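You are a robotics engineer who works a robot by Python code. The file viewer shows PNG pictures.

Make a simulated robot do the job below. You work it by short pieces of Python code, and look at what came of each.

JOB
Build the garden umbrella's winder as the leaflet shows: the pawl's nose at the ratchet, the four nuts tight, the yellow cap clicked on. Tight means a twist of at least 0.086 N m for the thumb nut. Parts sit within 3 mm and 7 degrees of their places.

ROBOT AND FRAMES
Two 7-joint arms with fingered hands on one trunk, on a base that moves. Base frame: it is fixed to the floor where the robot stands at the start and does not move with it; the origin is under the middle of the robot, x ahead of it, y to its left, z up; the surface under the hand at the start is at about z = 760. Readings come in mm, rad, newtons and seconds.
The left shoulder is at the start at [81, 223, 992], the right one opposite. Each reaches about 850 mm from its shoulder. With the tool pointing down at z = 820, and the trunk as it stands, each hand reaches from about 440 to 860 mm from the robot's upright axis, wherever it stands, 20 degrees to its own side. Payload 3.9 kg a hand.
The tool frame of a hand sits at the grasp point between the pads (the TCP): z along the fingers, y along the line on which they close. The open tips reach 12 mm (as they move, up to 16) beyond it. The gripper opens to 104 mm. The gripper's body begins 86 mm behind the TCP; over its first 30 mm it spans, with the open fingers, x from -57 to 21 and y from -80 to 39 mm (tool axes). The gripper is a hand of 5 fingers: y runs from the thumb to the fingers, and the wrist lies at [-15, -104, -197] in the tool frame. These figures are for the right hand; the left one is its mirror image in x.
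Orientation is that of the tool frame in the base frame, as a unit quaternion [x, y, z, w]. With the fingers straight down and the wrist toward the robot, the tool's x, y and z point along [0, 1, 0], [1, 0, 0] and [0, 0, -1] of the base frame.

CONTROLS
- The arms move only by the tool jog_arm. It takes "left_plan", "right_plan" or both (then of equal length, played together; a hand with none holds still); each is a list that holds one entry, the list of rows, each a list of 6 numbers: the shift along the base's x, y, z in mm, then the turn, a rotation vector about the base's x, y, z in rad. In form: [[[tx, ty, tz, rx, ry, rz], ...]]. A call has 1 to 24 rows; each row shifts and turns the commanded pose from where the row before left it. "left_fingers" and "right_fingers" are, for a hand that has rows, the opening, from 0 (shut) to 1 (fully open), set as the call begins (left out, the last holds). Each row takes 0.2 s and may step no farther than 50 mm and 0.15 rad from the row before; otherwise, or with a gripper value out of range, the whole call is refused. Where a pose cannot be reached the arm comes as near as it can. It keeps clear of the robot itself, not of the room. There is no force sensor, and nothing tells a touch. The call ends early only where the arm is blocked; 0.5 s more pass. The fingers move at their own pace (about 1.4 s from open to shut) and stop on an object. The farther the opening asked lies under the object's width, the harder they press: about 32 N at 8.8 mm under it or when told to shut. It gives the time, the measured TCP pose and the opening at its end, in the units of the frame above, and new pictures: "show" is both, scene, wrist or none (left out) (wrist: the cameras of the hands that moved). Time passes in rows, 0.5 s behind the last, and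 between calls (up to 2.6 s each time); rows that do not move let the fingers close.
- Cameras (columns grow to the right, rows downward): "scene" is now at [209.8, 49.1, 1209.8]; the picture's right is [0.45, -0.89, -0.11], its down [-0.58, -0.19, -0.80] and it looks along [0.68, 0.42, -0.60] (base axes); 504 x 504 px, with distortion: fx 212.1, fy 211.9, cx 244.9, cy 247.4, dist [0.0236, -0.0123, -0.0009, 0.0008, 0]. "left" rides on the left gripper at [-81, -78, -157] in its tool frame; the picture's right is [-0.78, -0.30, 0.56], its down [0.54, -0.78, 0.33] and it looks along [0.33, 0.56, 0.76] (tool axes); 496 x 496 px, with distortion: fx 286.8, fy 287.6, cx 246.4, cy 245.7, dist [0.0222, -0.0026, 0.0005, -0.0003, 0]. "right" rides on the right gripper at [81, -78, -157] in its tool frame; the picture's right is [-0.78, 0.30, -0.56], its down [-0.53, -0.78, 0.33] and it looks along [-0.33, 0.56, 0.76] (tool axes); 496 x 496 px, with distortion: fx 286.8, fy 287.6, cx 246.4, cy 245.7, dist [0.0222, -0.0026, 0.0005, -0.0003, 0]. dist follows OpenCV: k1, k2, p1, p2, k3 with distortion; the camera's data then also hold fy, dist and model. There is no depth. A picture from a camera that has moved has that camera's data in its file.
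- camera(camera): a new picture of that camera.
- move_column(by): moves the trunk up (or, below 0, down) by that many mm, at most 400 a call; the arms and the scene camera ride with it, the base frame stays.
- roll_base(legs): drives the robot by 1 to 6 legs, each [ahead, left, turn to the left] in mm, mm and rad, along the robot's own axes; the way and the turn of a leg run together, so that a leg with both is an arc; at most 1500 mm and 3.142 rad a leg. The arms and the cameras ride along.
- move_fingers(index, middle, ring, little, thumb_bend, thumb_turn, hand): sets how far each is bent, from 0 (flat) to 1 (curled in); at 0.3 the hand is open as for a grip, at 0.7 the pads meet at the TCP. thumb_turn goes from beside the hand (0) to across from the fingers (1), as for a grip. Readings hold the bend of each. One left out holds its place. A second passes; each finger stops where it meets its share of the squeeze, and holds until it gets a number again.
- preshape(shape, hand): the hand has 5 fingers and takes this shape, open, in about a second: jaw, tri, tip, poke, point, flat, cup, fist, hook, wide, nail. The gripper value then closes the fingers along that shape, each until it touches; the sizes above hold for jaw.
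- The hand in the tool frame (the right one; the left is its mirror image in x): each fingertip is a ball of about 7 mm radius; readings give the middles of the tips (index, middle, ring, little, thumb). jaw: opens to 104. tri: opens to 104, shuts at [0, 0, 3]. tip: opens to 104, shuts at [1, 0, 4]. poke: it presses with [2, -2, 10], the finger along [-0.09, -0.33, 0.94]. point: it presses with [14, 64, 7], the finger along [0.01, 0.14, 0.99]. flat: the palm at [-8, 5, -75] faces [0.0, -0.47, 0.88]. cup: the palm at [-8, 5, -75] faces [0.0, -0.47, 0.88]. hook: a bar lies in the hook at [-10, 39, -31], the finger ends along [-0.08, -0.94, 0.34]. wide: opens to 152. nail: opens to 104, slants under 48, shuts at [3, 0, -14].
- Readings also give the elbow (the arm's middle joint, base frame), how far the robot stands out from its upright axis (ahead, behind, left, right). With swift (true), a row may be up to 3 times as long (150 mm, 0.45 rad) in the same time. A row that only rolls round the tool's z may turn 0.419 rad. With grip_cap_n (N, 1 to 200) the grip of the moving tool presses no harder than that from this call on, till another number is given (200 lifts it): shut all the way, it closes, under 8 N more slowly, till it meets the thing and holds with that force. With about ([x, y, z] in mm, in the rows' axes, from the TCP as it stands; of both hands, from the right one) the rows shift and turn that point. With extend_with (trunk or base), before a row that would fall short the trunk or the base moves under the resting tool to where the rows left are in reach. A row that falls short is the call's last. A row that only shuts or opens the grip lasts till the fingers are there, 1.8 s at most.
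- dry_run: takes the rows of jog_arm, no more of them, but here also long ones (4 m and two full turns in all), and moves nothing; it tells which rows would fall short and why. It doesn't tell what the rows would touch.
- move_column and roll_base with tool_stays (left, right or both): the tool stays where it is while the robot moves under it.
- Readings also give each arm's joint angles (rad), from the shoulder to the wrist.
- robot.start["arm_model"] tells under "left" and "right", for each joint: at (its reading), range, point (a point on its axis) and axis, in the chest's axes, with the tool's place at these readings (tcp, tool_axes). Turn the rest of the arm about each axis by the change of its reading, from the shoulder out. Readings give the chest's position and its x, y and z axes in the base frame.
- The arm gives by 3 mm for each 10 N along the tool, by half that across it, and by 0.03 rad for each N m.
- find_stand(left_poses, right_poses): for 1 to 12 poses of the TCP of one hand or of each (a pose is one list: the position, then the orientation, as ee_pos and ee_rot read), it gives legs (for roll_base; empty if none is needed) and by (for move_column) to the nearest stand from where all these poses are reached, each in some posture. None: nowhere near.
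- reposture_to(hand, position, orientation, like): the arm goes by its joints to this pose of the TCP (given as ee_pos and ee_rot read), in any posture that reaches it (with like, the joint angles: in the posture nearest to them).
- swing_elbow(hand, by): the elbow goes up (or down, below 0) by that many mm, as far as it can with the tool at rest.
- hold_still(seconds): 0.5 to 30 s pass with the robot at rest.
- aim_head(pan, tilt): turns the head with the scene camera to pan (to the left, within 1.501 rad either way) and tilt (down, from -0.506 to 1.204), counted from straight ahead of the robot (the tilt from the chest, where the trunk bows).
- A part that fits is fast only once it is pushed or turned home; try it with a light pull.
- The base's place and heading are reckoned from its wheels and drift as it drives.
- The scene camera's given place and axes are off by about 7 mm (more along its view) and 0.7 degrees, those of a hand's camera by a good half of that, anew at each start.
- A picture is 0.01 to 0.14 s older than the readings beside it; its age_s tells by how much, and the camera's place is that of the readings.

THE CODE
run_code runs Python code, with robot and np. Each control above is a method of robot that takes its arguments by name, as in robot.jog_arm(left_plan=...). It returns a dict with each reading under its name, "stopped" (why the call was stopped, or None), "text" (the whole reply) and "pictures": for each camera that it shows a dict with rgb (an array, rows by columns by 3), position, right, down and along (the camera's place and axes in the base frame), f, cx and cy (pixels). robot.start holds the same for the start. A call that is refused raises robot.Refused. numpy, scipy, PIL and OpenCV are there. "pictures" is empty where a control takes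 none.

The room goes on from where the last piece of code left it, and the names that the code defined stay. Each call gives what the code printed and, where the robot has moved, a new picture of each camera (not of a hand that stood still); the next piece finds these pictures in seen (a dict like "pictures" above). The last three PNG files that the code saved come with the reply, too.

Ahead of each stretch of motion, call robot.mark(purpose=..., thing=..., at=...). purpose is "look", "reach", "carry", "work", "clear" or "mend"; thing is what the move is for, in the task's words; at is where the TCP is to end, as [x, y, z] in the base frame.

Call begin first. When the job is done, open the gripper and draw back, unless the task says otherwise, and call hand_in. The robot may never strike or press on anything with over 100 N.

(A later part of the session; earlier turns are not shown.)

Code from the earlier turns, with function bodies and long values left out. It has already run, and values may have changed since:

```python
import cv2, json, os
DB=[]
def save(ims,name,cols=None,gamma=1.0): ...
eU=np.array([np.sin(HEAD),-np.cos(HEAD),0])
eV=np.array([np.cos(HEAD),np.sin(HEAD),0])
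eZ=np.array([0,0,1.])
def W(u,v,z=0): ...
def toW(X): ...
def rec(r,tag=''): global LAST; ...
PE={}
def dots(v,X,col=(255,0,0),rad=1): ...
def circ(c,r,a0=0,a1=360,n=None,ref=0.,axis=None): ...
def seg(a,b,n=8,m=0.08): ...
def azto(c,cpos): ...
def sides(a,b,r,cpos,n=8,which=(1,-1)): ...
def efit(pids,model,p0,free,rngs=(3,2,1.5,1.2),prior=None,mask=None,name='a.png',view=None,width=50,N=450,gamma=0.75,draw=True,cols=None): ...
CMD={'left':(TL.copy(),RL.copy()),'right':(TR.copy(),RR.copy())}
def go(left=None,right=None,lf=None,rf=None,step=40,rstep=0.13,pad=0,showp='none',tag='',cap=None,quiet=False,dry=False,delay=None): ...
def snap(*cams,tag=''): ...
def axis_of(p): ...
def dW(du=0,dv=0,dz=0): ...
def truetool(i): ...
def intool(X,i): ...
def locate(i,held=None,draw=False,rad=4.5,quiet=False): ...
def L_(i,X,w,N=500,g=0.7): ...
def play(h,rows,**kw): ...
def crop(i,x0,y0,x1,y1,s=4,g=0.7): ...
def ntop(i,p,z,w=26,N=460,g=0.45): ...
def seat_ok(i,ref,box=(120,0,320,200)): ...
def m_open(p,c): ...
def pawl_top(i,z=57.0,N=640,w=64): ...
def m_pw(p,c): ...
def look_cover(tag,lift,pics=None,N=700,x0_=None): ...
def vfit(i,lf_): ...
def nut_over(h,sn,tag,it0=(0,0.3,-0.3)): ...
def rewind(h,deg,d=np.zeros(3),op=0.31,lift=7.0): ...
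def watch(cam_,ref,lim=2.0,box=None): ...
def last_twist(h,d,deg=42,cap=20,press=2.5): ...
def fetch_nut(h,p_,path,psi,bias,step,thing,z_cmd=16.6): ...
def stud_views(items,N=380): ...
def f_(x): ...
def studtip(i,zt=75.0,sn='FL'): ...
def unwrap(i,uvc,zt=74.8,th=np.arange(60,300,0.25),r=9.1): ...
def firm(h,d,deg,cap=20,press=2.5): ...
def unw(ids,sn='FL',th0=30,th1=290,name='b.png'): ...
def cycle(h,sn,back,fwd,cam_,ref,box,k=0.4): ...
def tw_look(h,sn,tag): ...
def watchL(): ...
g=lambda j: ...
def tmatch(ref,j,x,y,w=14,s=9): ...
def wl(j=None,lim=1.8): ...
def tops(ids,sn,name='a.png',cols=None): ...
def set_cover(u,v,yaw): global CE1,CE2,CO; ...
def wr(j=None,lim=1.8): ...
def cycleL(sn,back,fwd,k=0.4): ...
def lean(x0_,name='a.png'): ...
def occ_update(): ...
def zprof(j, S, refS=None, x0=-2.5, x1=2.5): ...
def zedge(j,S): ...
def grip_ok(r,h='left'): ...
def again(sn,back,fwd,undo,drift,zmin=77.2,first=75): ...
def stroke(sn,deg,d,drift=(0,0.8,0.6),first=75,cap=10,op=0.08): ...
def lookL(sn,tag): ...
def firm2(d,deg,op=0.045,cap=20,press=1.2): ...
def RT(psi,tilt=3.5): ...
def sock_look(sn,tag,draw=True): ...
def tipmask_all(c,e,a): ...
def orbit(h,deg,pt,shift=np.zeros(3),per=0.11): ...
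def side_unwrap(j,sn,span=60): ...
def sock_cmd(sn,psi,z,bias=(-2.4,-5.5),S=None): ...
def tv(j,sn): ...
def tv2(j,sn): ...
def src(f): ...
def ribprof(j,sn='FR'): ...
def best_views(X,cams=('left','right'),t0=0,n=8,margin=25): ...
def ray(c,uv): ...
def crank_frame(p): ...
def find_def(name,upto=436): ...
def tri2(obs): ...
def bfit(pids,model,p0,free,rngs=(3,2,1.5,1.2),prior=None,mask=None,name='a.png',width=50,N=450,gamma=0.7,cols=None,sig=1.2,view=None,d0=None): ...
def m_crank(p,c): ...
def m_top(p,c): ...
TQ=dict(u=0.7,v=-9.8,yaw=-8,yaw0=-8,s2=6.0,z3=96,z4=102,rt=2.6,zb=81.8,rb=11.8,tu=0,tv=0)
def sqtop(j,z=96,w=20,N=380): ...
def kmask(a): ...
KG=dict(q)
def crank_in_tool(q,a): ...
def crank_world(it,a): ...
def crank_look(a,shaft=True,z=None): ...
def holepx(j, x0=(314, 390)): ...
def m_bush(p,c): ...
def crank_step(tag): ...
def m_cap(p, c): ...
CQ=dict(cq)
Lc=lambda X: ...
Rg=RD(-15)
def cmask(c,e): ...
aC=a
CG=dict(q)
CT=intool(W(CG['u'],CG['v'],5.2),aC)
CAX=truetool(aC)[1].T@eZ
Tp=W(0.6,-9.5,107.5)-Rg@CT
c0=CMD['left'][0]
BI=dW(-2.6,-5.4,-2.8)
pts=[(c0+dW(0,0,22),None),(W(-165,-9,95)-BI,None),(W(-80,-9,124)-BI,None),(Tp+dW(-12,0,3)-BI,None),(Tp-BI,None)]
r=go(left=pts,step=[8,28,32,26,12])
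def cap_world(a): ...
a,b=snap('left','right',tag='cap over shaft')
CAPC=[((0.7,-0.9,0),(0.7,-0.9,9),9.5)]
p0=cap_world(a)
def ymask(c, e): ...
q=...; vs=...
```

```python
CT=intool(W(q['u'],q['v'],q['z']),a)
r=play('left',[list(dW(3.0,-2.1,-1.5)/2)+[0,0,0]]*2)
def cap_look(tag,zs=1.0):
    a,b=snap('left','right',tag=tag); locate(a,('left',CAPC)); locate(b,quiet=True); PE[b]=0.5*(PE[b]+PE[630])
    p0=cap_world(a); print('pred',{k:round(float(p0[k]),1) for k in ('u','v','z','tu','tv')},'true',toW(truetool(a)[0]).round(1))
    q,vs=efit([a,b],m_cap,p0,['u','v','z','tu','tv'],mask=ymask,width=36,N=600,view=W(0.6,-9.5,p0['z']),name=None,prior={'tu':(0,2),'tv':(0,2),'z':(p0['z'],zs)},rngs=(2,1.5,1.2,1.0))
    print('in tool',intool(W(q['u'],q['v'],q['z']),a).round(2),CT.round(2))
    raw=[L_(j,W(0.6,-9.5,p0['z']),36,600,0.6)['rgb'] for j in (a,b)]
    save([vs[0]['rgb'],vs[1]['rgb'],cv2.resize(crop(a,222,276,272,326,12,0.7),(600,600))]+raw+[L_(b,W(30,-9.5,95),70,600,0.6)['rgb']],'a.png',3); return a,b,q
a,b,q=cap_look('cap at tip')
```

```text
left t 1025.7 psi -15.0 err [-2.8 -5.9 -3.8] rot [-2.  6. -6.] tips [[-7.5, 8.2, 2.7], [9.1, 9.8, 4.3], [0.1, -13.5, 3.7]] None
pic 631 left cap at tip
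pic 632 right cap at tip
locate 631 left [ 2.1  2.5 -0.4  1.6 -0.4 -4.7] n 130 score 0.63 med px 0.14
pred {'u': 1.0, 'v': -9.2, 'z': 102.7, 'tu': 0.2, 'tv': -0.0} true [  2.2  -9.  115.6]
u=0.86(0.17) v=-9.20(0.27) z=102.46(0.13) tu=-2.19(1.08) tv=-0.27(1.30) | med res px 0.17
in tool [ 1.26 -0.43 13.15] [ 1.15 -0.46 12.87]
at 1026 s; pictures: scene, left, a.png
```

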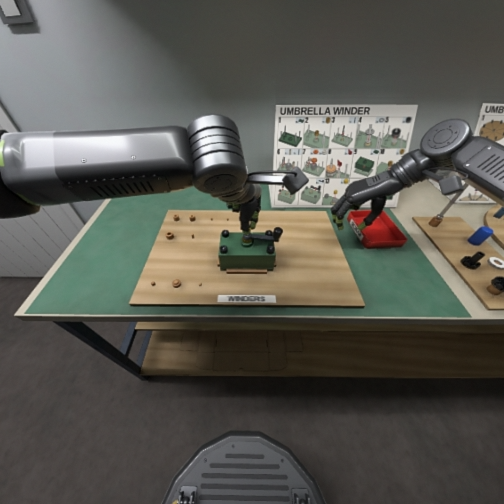

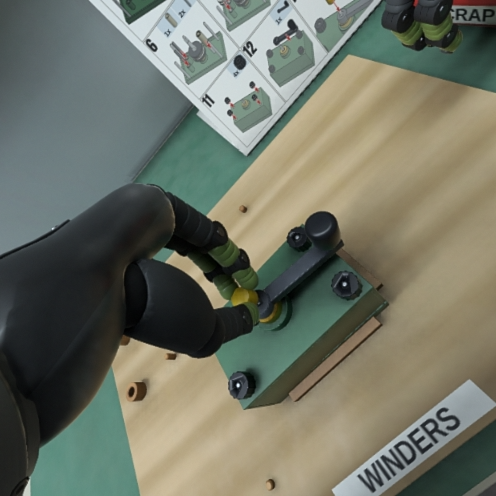

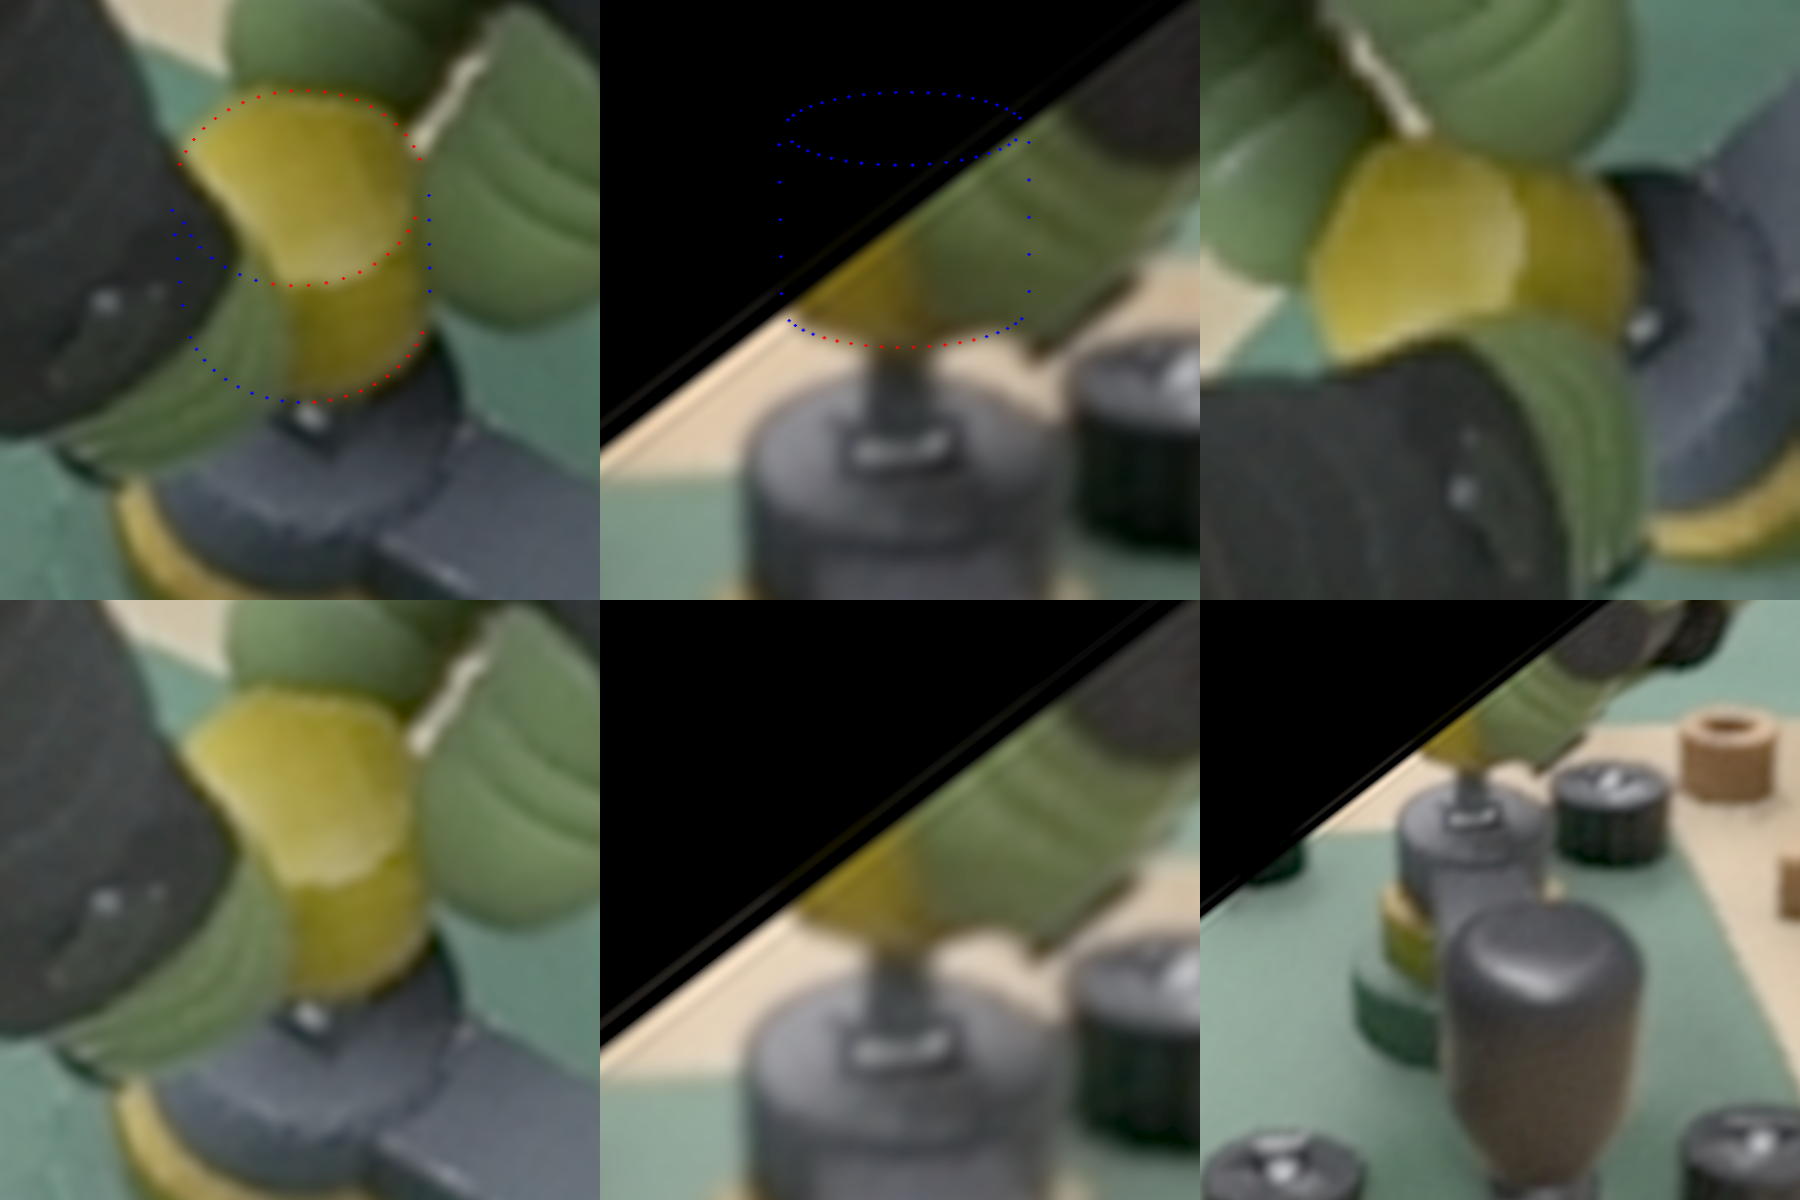

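```python
CT=intool(W(q['u'],q['v'],q['z']),a)
r=play('left',[list(dW(0.1,-0.1,-5.5)/3)+[0,0,0]]*3)
a,b,q=cap_look('cap on tip',zs=2)
```

```text
left t 1026.6 psi -15.0 err [-3.2 -5.7 -4.2] rot [ 0.  6. -7.] tips [[-9.6, 8.4, 2.9], [9.1, 9.8, 4.3], [0.1, -13.5, 3.7]] None
pic 633 left cap on tip
pic 634 right cap on tip
locate 633 left [ 1.7  2.2 -0.7  0.6 -0.7 -3.8] n 127 score 0.67 med px 0.12
pred {'u': 0.8, 'v': -9.5, 'z': 96.2, 'tu': 0.3, 'tv': -0.1} true [  2.1  -9.4 109.4]
u=0.72(0.18) v=-9.63(0.20) z=95.90(0.22) tu=-0.50(0.93) tv=1.95(1.12) | med res px 0.14
in tool [ 1.28 -0.52 13.48] [ 1.26 -0.43 13.15]
at 1027 s; pictures: scene, left, a.png
```

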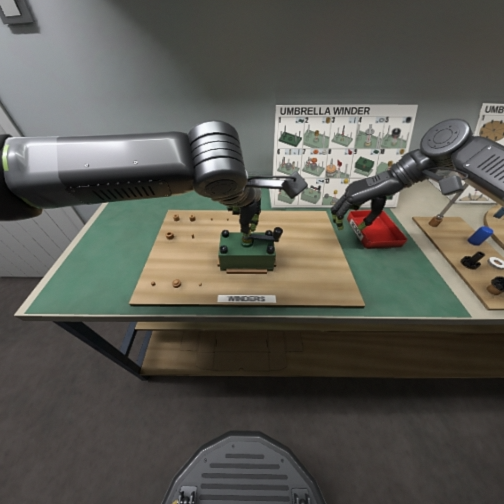

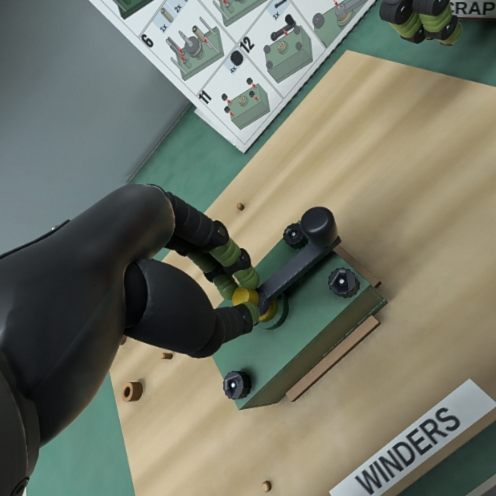

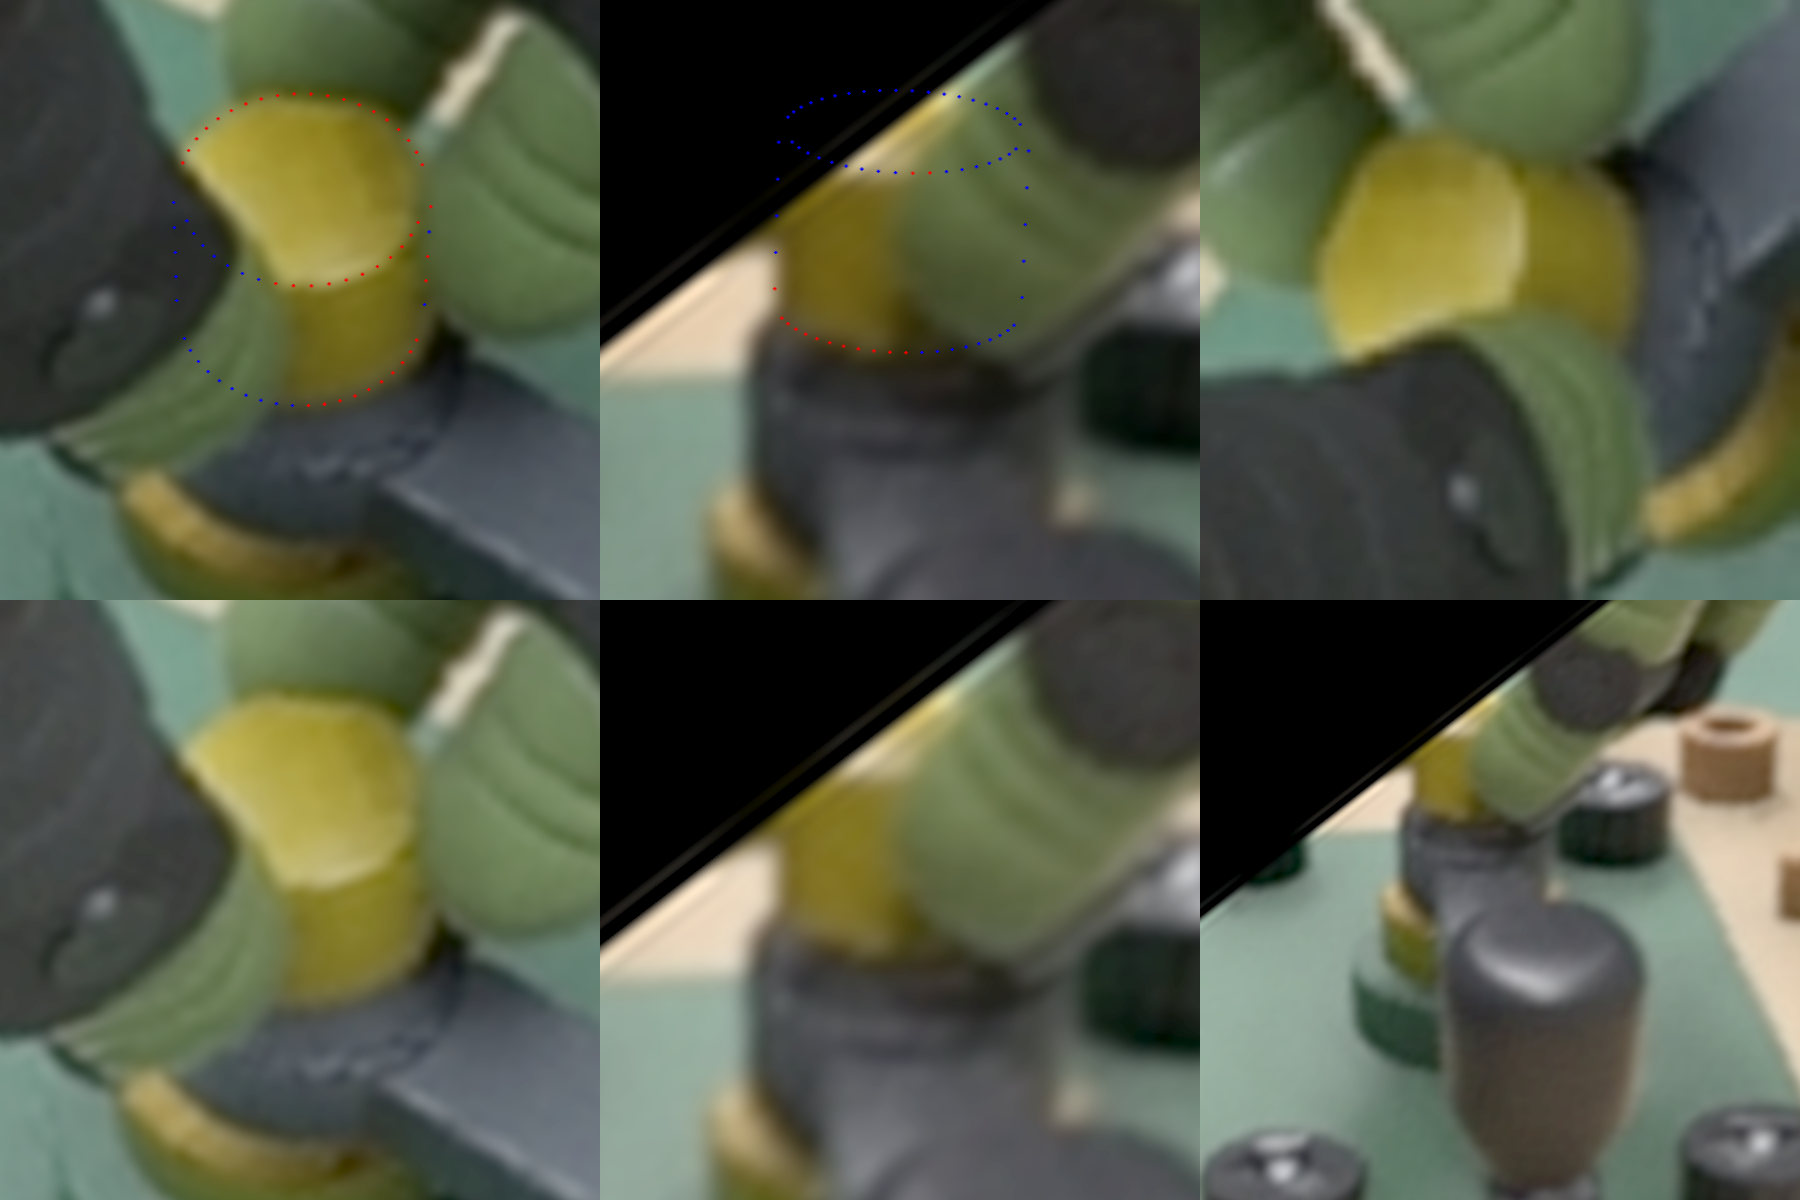

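```python
CT=intool(W(q['u'],q['v'],q['z']),a)
robot.mark(purpose='work',thing='yellow cap',at=[float(x) for x in W(2,-9.4,105)])
r=play('left',[list(dW(0.0,0.1,-4.5)/3)+[0,0,0]]*3)
a,b,q=cap_look('cap pushed',zs=3)
```

```text
left t 1027.5 psi -15.0 err [-3.1 -6.2 -1.5] rot [-1.  4. -7.] tips [[-9.6, 8.4, 2.9], [8.7, 9.4, 3.8], [0.1, -13.5, 3.7]] None
pic 635 left cap pushed
pic 636 right cap pushed
locate 635 left [ 2.1  2.4 -1.   0.7 -1.1 -3.4] n 127 score 0.65 med px 0.11
pred {'u': 0.6, 'v': -9.6, 'z': 93.8, 'tu': 0.2, 'tv': -0.1} true [  2.   -9.4 107.3]
u=0.65(0.17) v=-9.81(0.20) z=95.31(0.17) tu=-0.63(0.84) tv=1.12(0.91) | med res px 0.12
in tool [ 1.21 -0.76 12.02] [ 1.28 -0.52 13.48]
at 1028 s; pictures: scene, a.png
```

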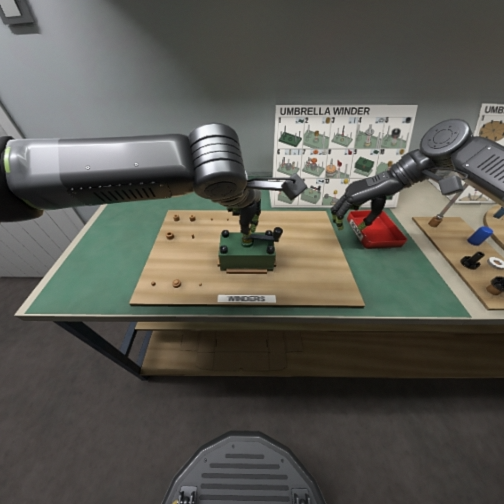

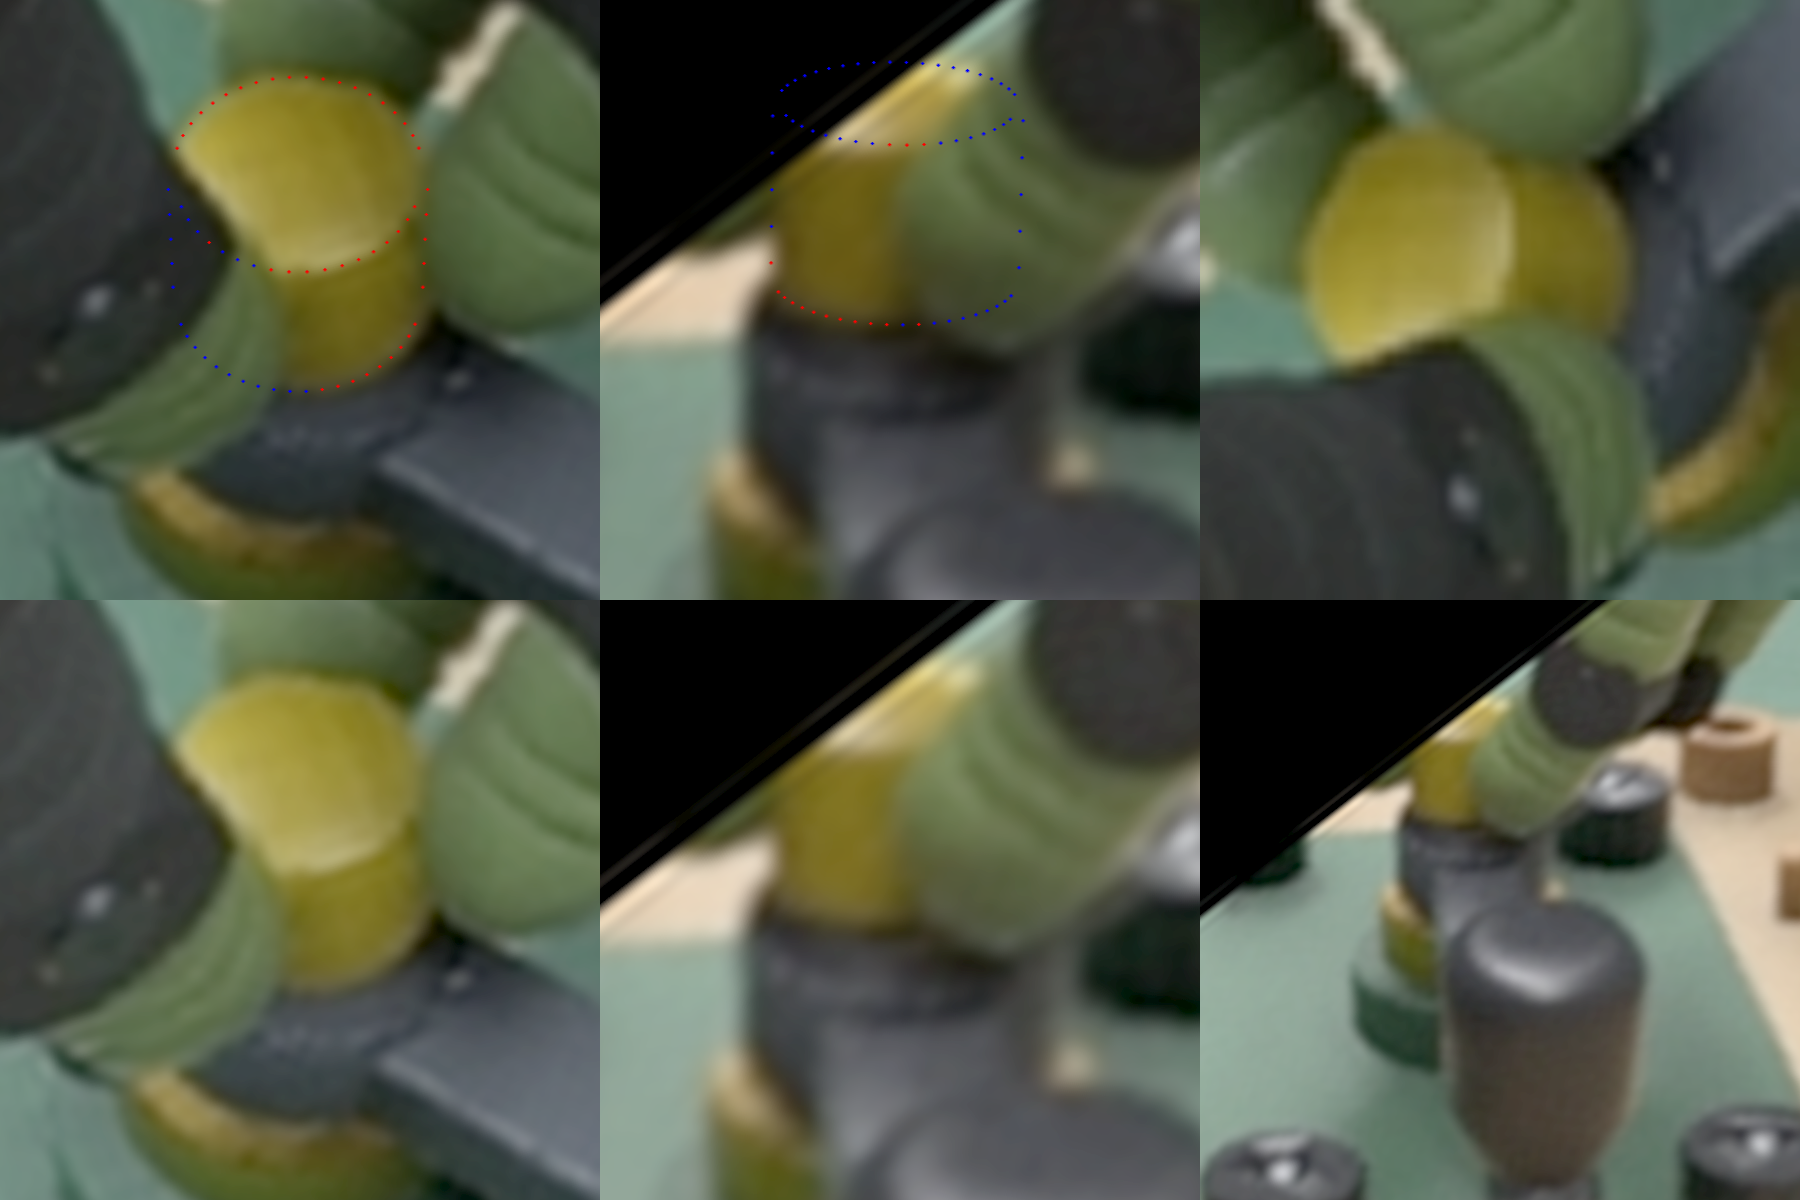

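```python
r=play('left',[[0]*6]*2+[list(dW(0.8,-0.2,7.5))+[0,0,0]]*2,left_fingers=0.22)
r=rec(robot.move_fingers(index=0.72,middle=0.71,thumb_bend=0.69,thumb_turn=1.0,hand='left')); print(r['left_fingertips'])
a,b=snap('left','right',tag='over cap'); locate(a); locate(b,quiet=True); PE[b]=0.5*(PE[b]+PE[630])
p0=dict(CQ,u=0.7,v=-9.7,z=95.3,tu=0,tv=0)
q,vs=efit([a,b],m_cap,p0,['u','v','z'],mask=ymask,width=50,N=600,view=W(0.6,-9.5,104),name=None,rngs=(2,1.5,1.2,1.0))
print('cap top in tool',intool(W(q['u'],q['v'],q['z']+11.15),a).round(1),'true',toW(truetool(a)[0]).round(1))
save([vs[0]['rgb'],vs[1]['rgb'],L_(b,W(30,-9.5,95),70,600,0.6)['rgb']],'a.png'); b_pre=b; a_pre=a; q_pre=dict(q)
```

```text
left t 1029.6 psi -15.0 err [-3.5 -6.6 -5.2] rot [ 0.  6. -7.] tips [[-8.6, 18.3, 4.3], [9.3, 17.2, 3.4], [-0.3, -19.3, 3.7]] None
[[-7.1, 10.5, 3.7], [11.6, 8.8, 3.8], [24.9, -7.4, -55.0], [36.9, -8.3, -62.6], [-0.7, -8.6, 3.1]]
pic 637 left over cap
pic 638 right over cap
locate 637 left [ 2.4  1.7 -0.   0.4 -0.7 -3.3] n 132 score 0.65 med px 0.11
u=0.93(0.11) v=-9.36(0.09) z=95.44(0.10) | med res px 0.17
cap top in tool [ 3.2 -0.2 13. ] true [  4.1  -9.9 119.6]
at 1031 s; pictures: scene, left, a.png
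```

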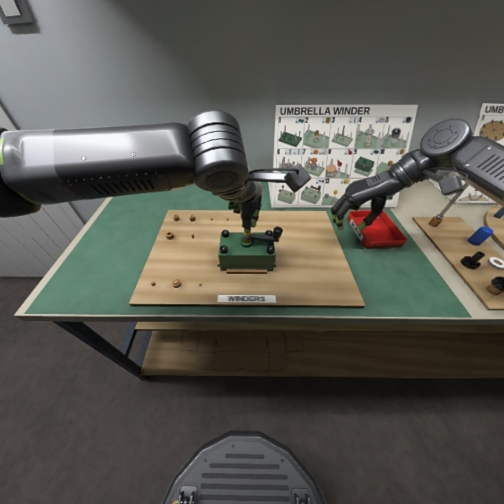

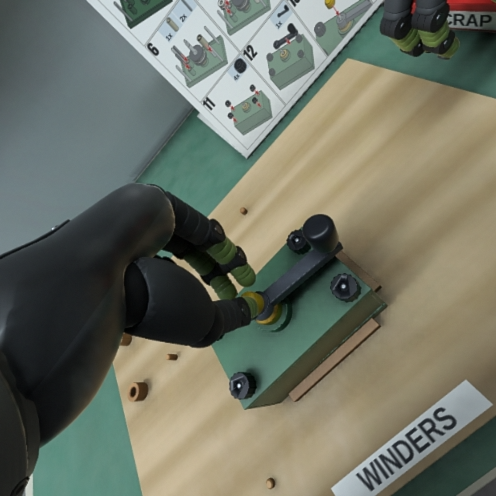

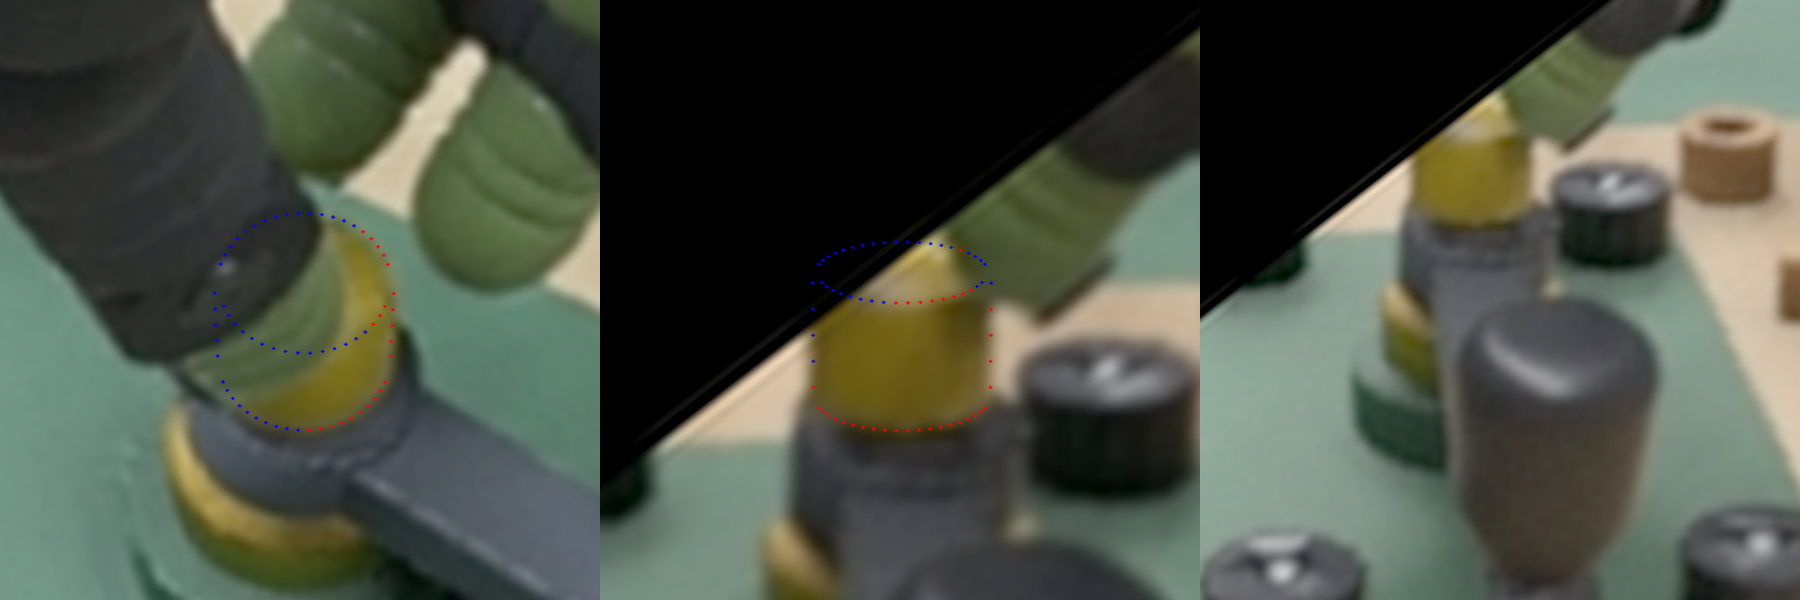

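```python
print(DB[a]['read']['t'],DB[a]['read']['left_fingertips'],DB[a]['read']['left_bend'])
a2,=snap('left',tag='over cap 2'); print(DB[a2]['read']['t'],DB[a2]['read']['left_fingertips'],DB[a2]['read']['left_bend'])
print(DB[608]['read']['left_fingertips'],DB[608]['read']['left_bend'])
save([crop(j,190,230,300,340,6,0.7) for j in (608,a,a2)],'a.png')
```

```text
1030.9 [[-7.1, 10.5, 3.7], [11.6, 8.8, 3.8], [24.9, -7.4, -55.0], [36.9, -8.3, -62.6], [-0.7, -8.6, 3.1]] [0.67, 0.69, 0.95, 0.96, 0.7, 1.0]
pic 639 left over cap 2
1030.9 [[-7.1, 10.5, 3.7], [11.6, 8.8, 3.8], [24.9, -7.4, -55.0], [36.9, -8.3, -62.6], [-0.7, -8.6, 3.1]] [0.67, 0.69, 0.95, 0.96, 0.7, 1.0]
[[-6.2, 4.2, 3.2], [9.9, 6.9, 4.1], [25.1, -4.0, -65.1], [36.4, -7.1, -70.9], [0.2, -10.8, 2.9]] [0.71, 0.7, 1.0, 1.0, 0.68, 1.0]
at 1031 s; pictures: a.png
```

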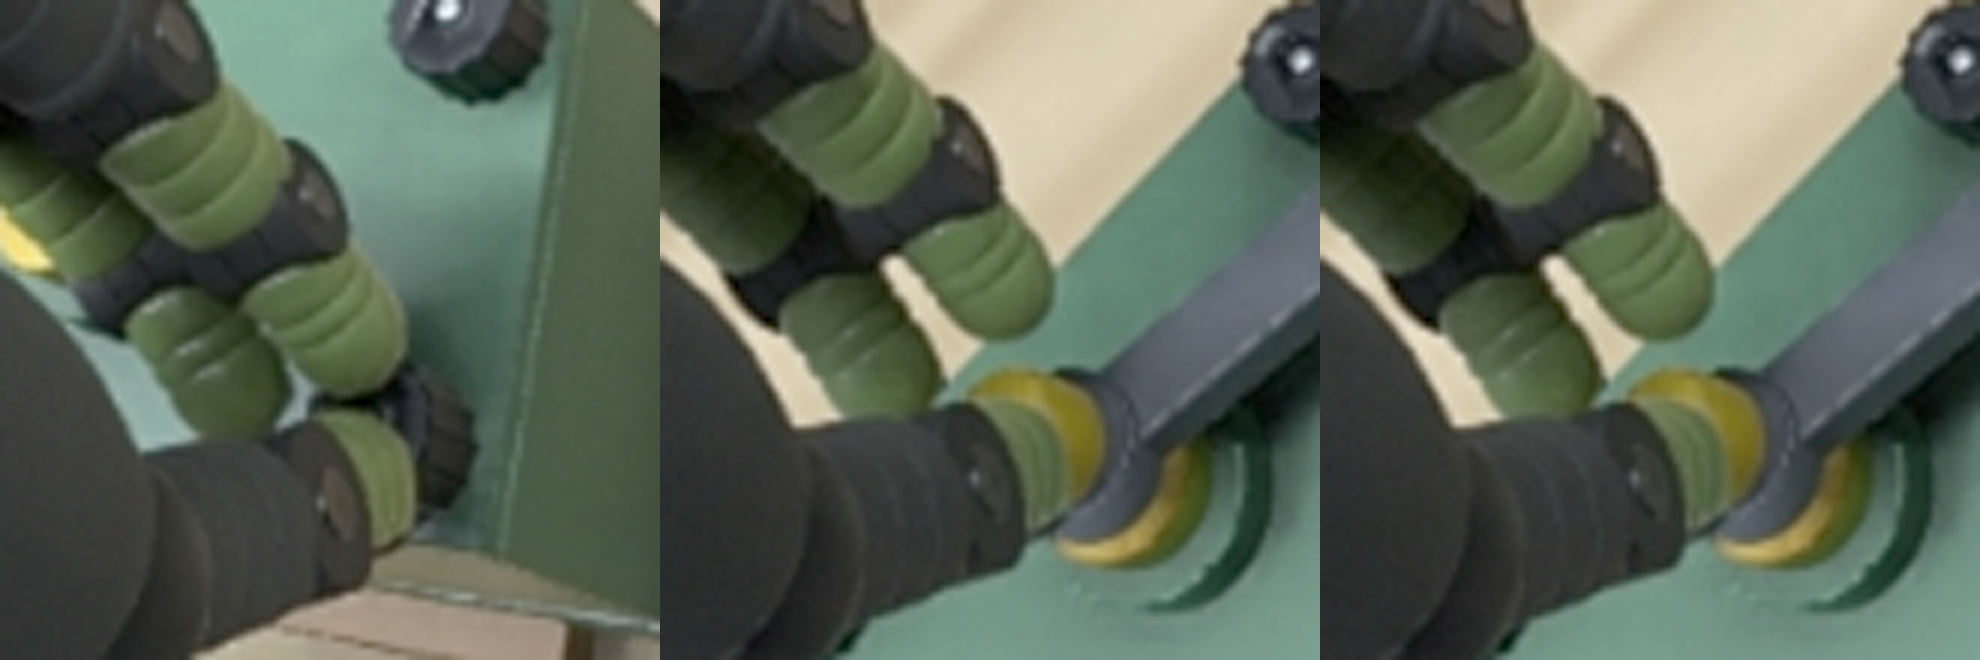

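```python
r=rec(robot.move_fingers(index=0.735,middle=0.72,hand='left')); print(r['left_fingertips'],r['left_bend'])
a,b=snap('left','right',tag='over cap 3'); locate(a); locate(b,quiet=True); PE[b]=0.5*(PE[b]+PE[630])
def circum(r):
    P=np.array([r['left_fingertips'][j][:2] for j in (0,1,4)]); A=2*(P[1:]-P[0]); c=np.linalg.solve(A,(P[1:]**2).sum(1)-(P[0]**2).sum()); return c.round(1),np.linalg.norm(P[0]-c).round(1)
print(circum(r),'cap top in tool',intool(W(0.9,-9.4,106.6),a).round(1),'true',toW(truetool(a)[0]).round(1))
save([crop(a,190,230,300,340,6,0.7),L_(b,W(0.6,-9.5,104),50,660,0.6)['rgb']],'a.png')
```

```text
[[-5.7, 1.9, -0.4], [10.2, 3.4, 1.3], [24.9, -7.4, -55.0], [36.9, -8.3, -62.6], [-0.1, -10.1, 3.2]] [0.72, 0.72, 0.95, 0.96, 0.7, 1.0]
pic 640 left over cap 3
pic 641 right over cap 3
locate 640 left [ 2.4  1.7 -0.   0.3 -0.8 -3.4] n 133 score 0.64 med px 0.12
(array([ 2.6, -1.5]), np.float64(9.0)) cap top in tool [ 3.2 -0.3 13. ] true [  4.1  -9.9 119.6]
at 1032 s; pictures: scene, left, a.png
```

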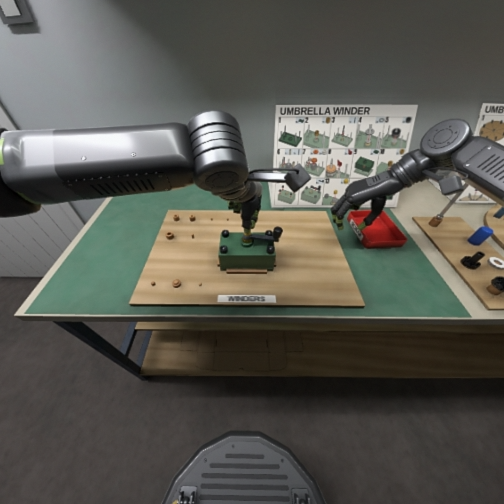

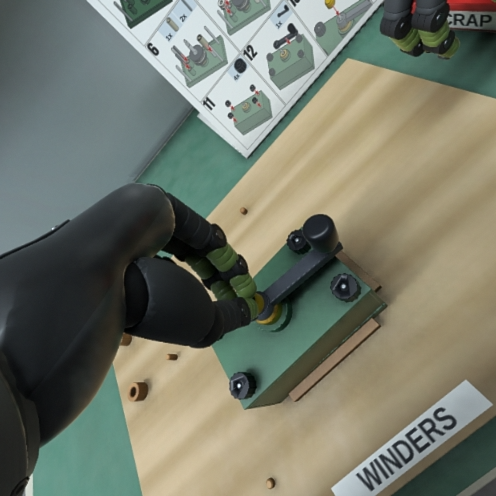

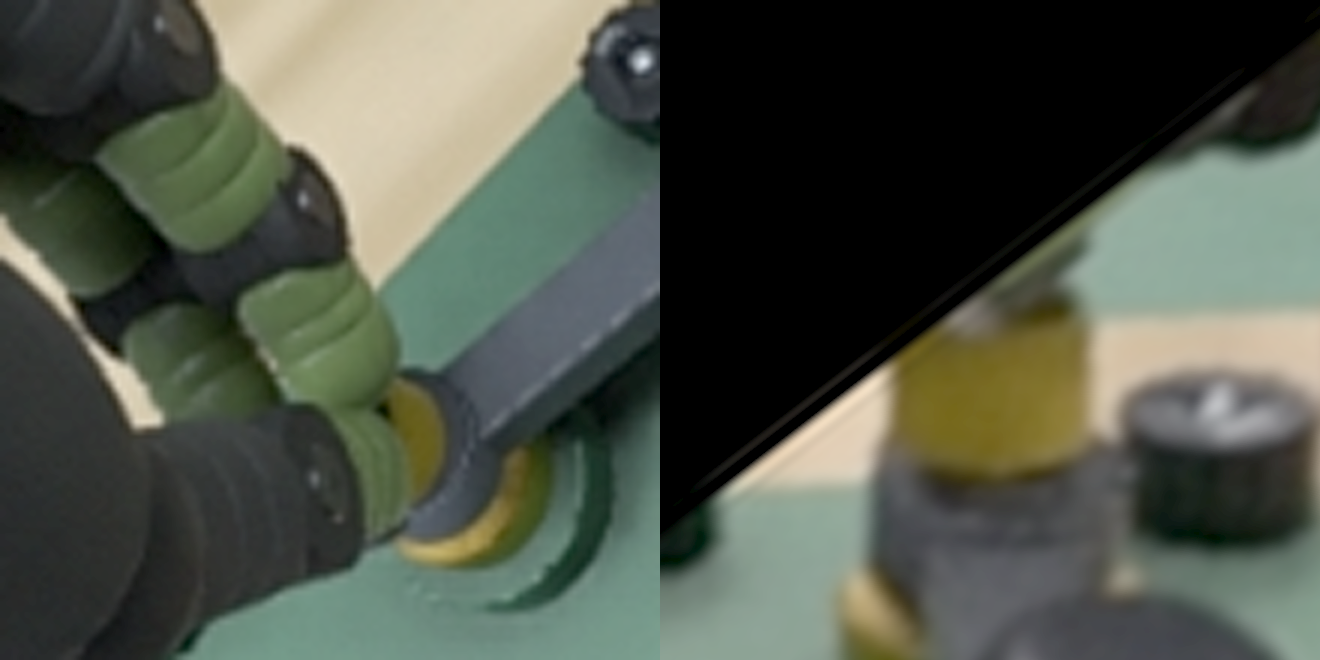

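```python
robot.mark(purpose='work',thing='yellow cap',at=[float(x) for x in W(3.5,-10,113)])
r=play('left',[list(dW(-0.5,-0.3,-3.0))+[0,0,0]]+[list(dW(-1.2,-1.1,-12.5)/6)+[0,0,0]]*6)
a,b=snap('left','right',tag='cap pressed'); locate(a); locate(b,quiet=True); PE[b]=0.5*(PE[b]+PE[630]); wr(b,lim=3)
q,vs=efit([b],m_cap,dict(q_pre,z=94.5),['v','z'],mask=ymask,width=50,N=600,view=W(0.6,-9.5,100),name=None,rngs=(2,1.5,1.2,1.0))
print('true',toW(truetool(a)[0]).round(1))
save([L_(a,W(0.6,-9.5,100),50,600,0.6)['rgb'],vs[0]['rgb'],L_(b_pre,W(30,-9.5,95),70,600,0.6)['rgb'],L_(b,W(30,-9.5,95),70,600,0.6)['rgb']],'a.png',2)
```

```text
left t 1033.8 psi -15.0 err [-0.7 -4.4  6.4] rot [-7. -7. -7.] tips [[-5.6, -1.5, 0.5], [10.7, 2.2, -0.1], [1.2, -9.9, 3.6]] None
pic 642 left cap pressed
pic 643 right cap pressed
locate 642 left [ 1.2  2.8 -0.8  1.7  0.1 -4.5] n 132 score 0.63 med px 0.14
  winder px [-0.25  0.25] [-1.    0.25] [-0.25 -0.25] ref [0.25 0.75]
v=-10.65(0.12) z=95.80(0.08) | med res px 0.10
true [  3.8 -10.2 114.9]
at 1034 s; pictures: scene, left, a.png
```

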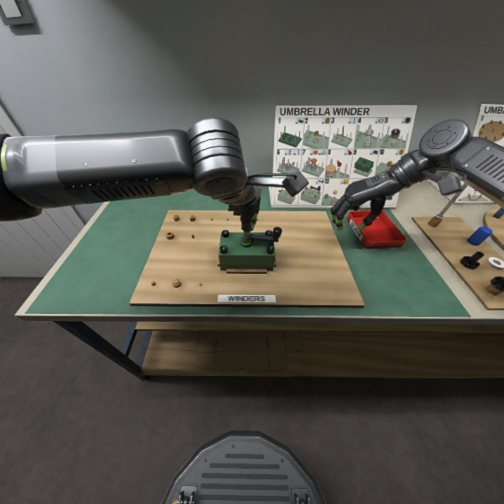

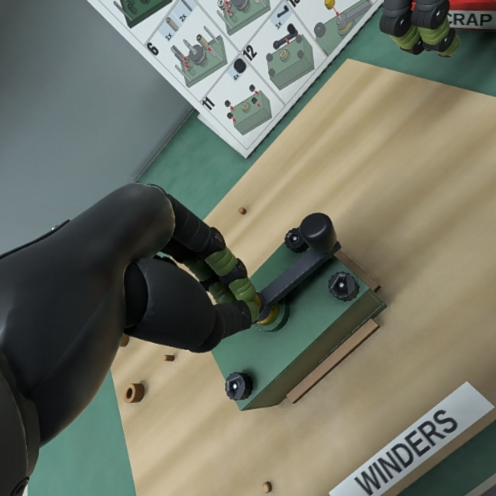

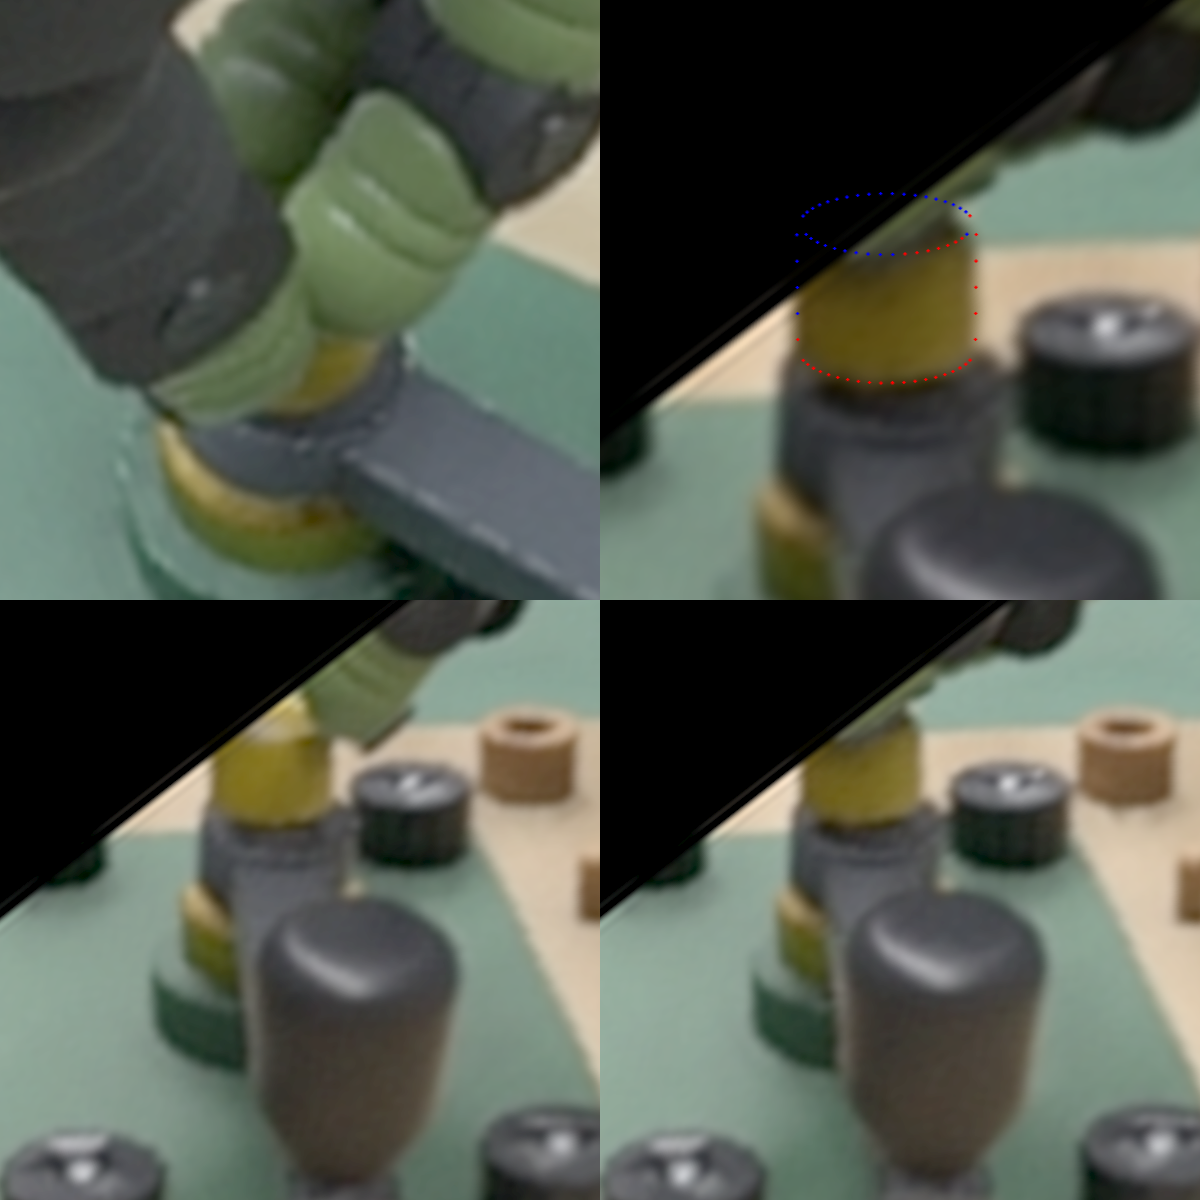

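```python
def m_crank2(p,c):
    o,e1,e2,ax=crank_frame(p); cp_=c['position']; L=[]; side=(cp_-W(30,-9.5,85))@eV; Le=p['Le']
    k=o+e1*p['L']; ak=azto(k,cp_); d=cp_-k; el=np.arcsin(d@ax/np.linalg.norm(d)); rf=3.5
    L+=[circ(k+ax*(p['zk']-rf+rf*np.cos(el)*0.8),p['rk']-rf+rf*min(1,np.sin(el)+0.1),105,255,ref=ak,n=18,axis=ax)]+sides(k+ax*(p['zk']-16),k+ax*(p['zk']-5),p['rk'],cp_,6)
    if c['cam']=='left':
        sg=-1 if side<0 else 1
        L+=[seg(o+e1*20+e2*sg*p['w']/2+ax*p['za0'],o+e1*(p['L']+2)+e2*sg*p['w']/2+ax*p['za0'],24),seg(o+e1*14+e2*sg*p['w']/2+ax*p['za1'],o+e1*(p['L']-8)+e2*sg*p['w']/2+ax*p['za1'],20),seg(o+e1*14-e2*sg*p['w']/2+ax*p['za1'],o+e1*(p['L']-22)-e2*sg*p['w']/2+ax*p['za1'],16)]
        L+=[circ(o+0.3*ax,p['rh']-0.15,-70,10,ref=azto(o,cp_),n=12,axis=ax)]
    else:
        L+=[seg(o+e1*Le-e2*p['w']/2,o+e1*Le+e2*p['w']/2,7,0.15)]+[seg(o+e1*Le+sg*e2*p['w']/2+ax*1,o+e1*Le+sg*e2*p['w']/2+ax*6,3) for sg in (1,-1)]
    return L
for (ja,jb) in ((637,638),(642,643)):
    p0=dict(KG,u=0.3,v=-10,z=83.5,yaw=-0.5,pitch=-8,roll=0,Le=72.7)
    q,vs=efit([ja,jb],m_crank2,p0,['u','v','z','yaw','pitch','roll','Le'],rngs=(3,2,1.5,1.2),mask=lambda c,e: kmask(ja)(c,e) if c['cam']=='left' else (e.min(1)>3),width=90,N=800,gamma=0.55,name='a.png' if ja==637 else 'b.png',prior={'Le':(72.7,1)})
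```

```text
u=0.19(0.12) v=-10.53(0.26) z=85.67(0.53) yaw=-0.45(0.25) pitch=-9.59(0.44) roll=-4.48(0.28) Le=74.75(0.26) | med res px 0.09
u=-0.69(0.15) v=-11.60(0.34) z=85.87(0.66) yaw=-0.19(0.31) pitch=-9.38(0.55) roll=-3.67(0.31) Le=74.93(0.28) | med res px 0.10
at 1034 s; pictures: a.png, b.png
```

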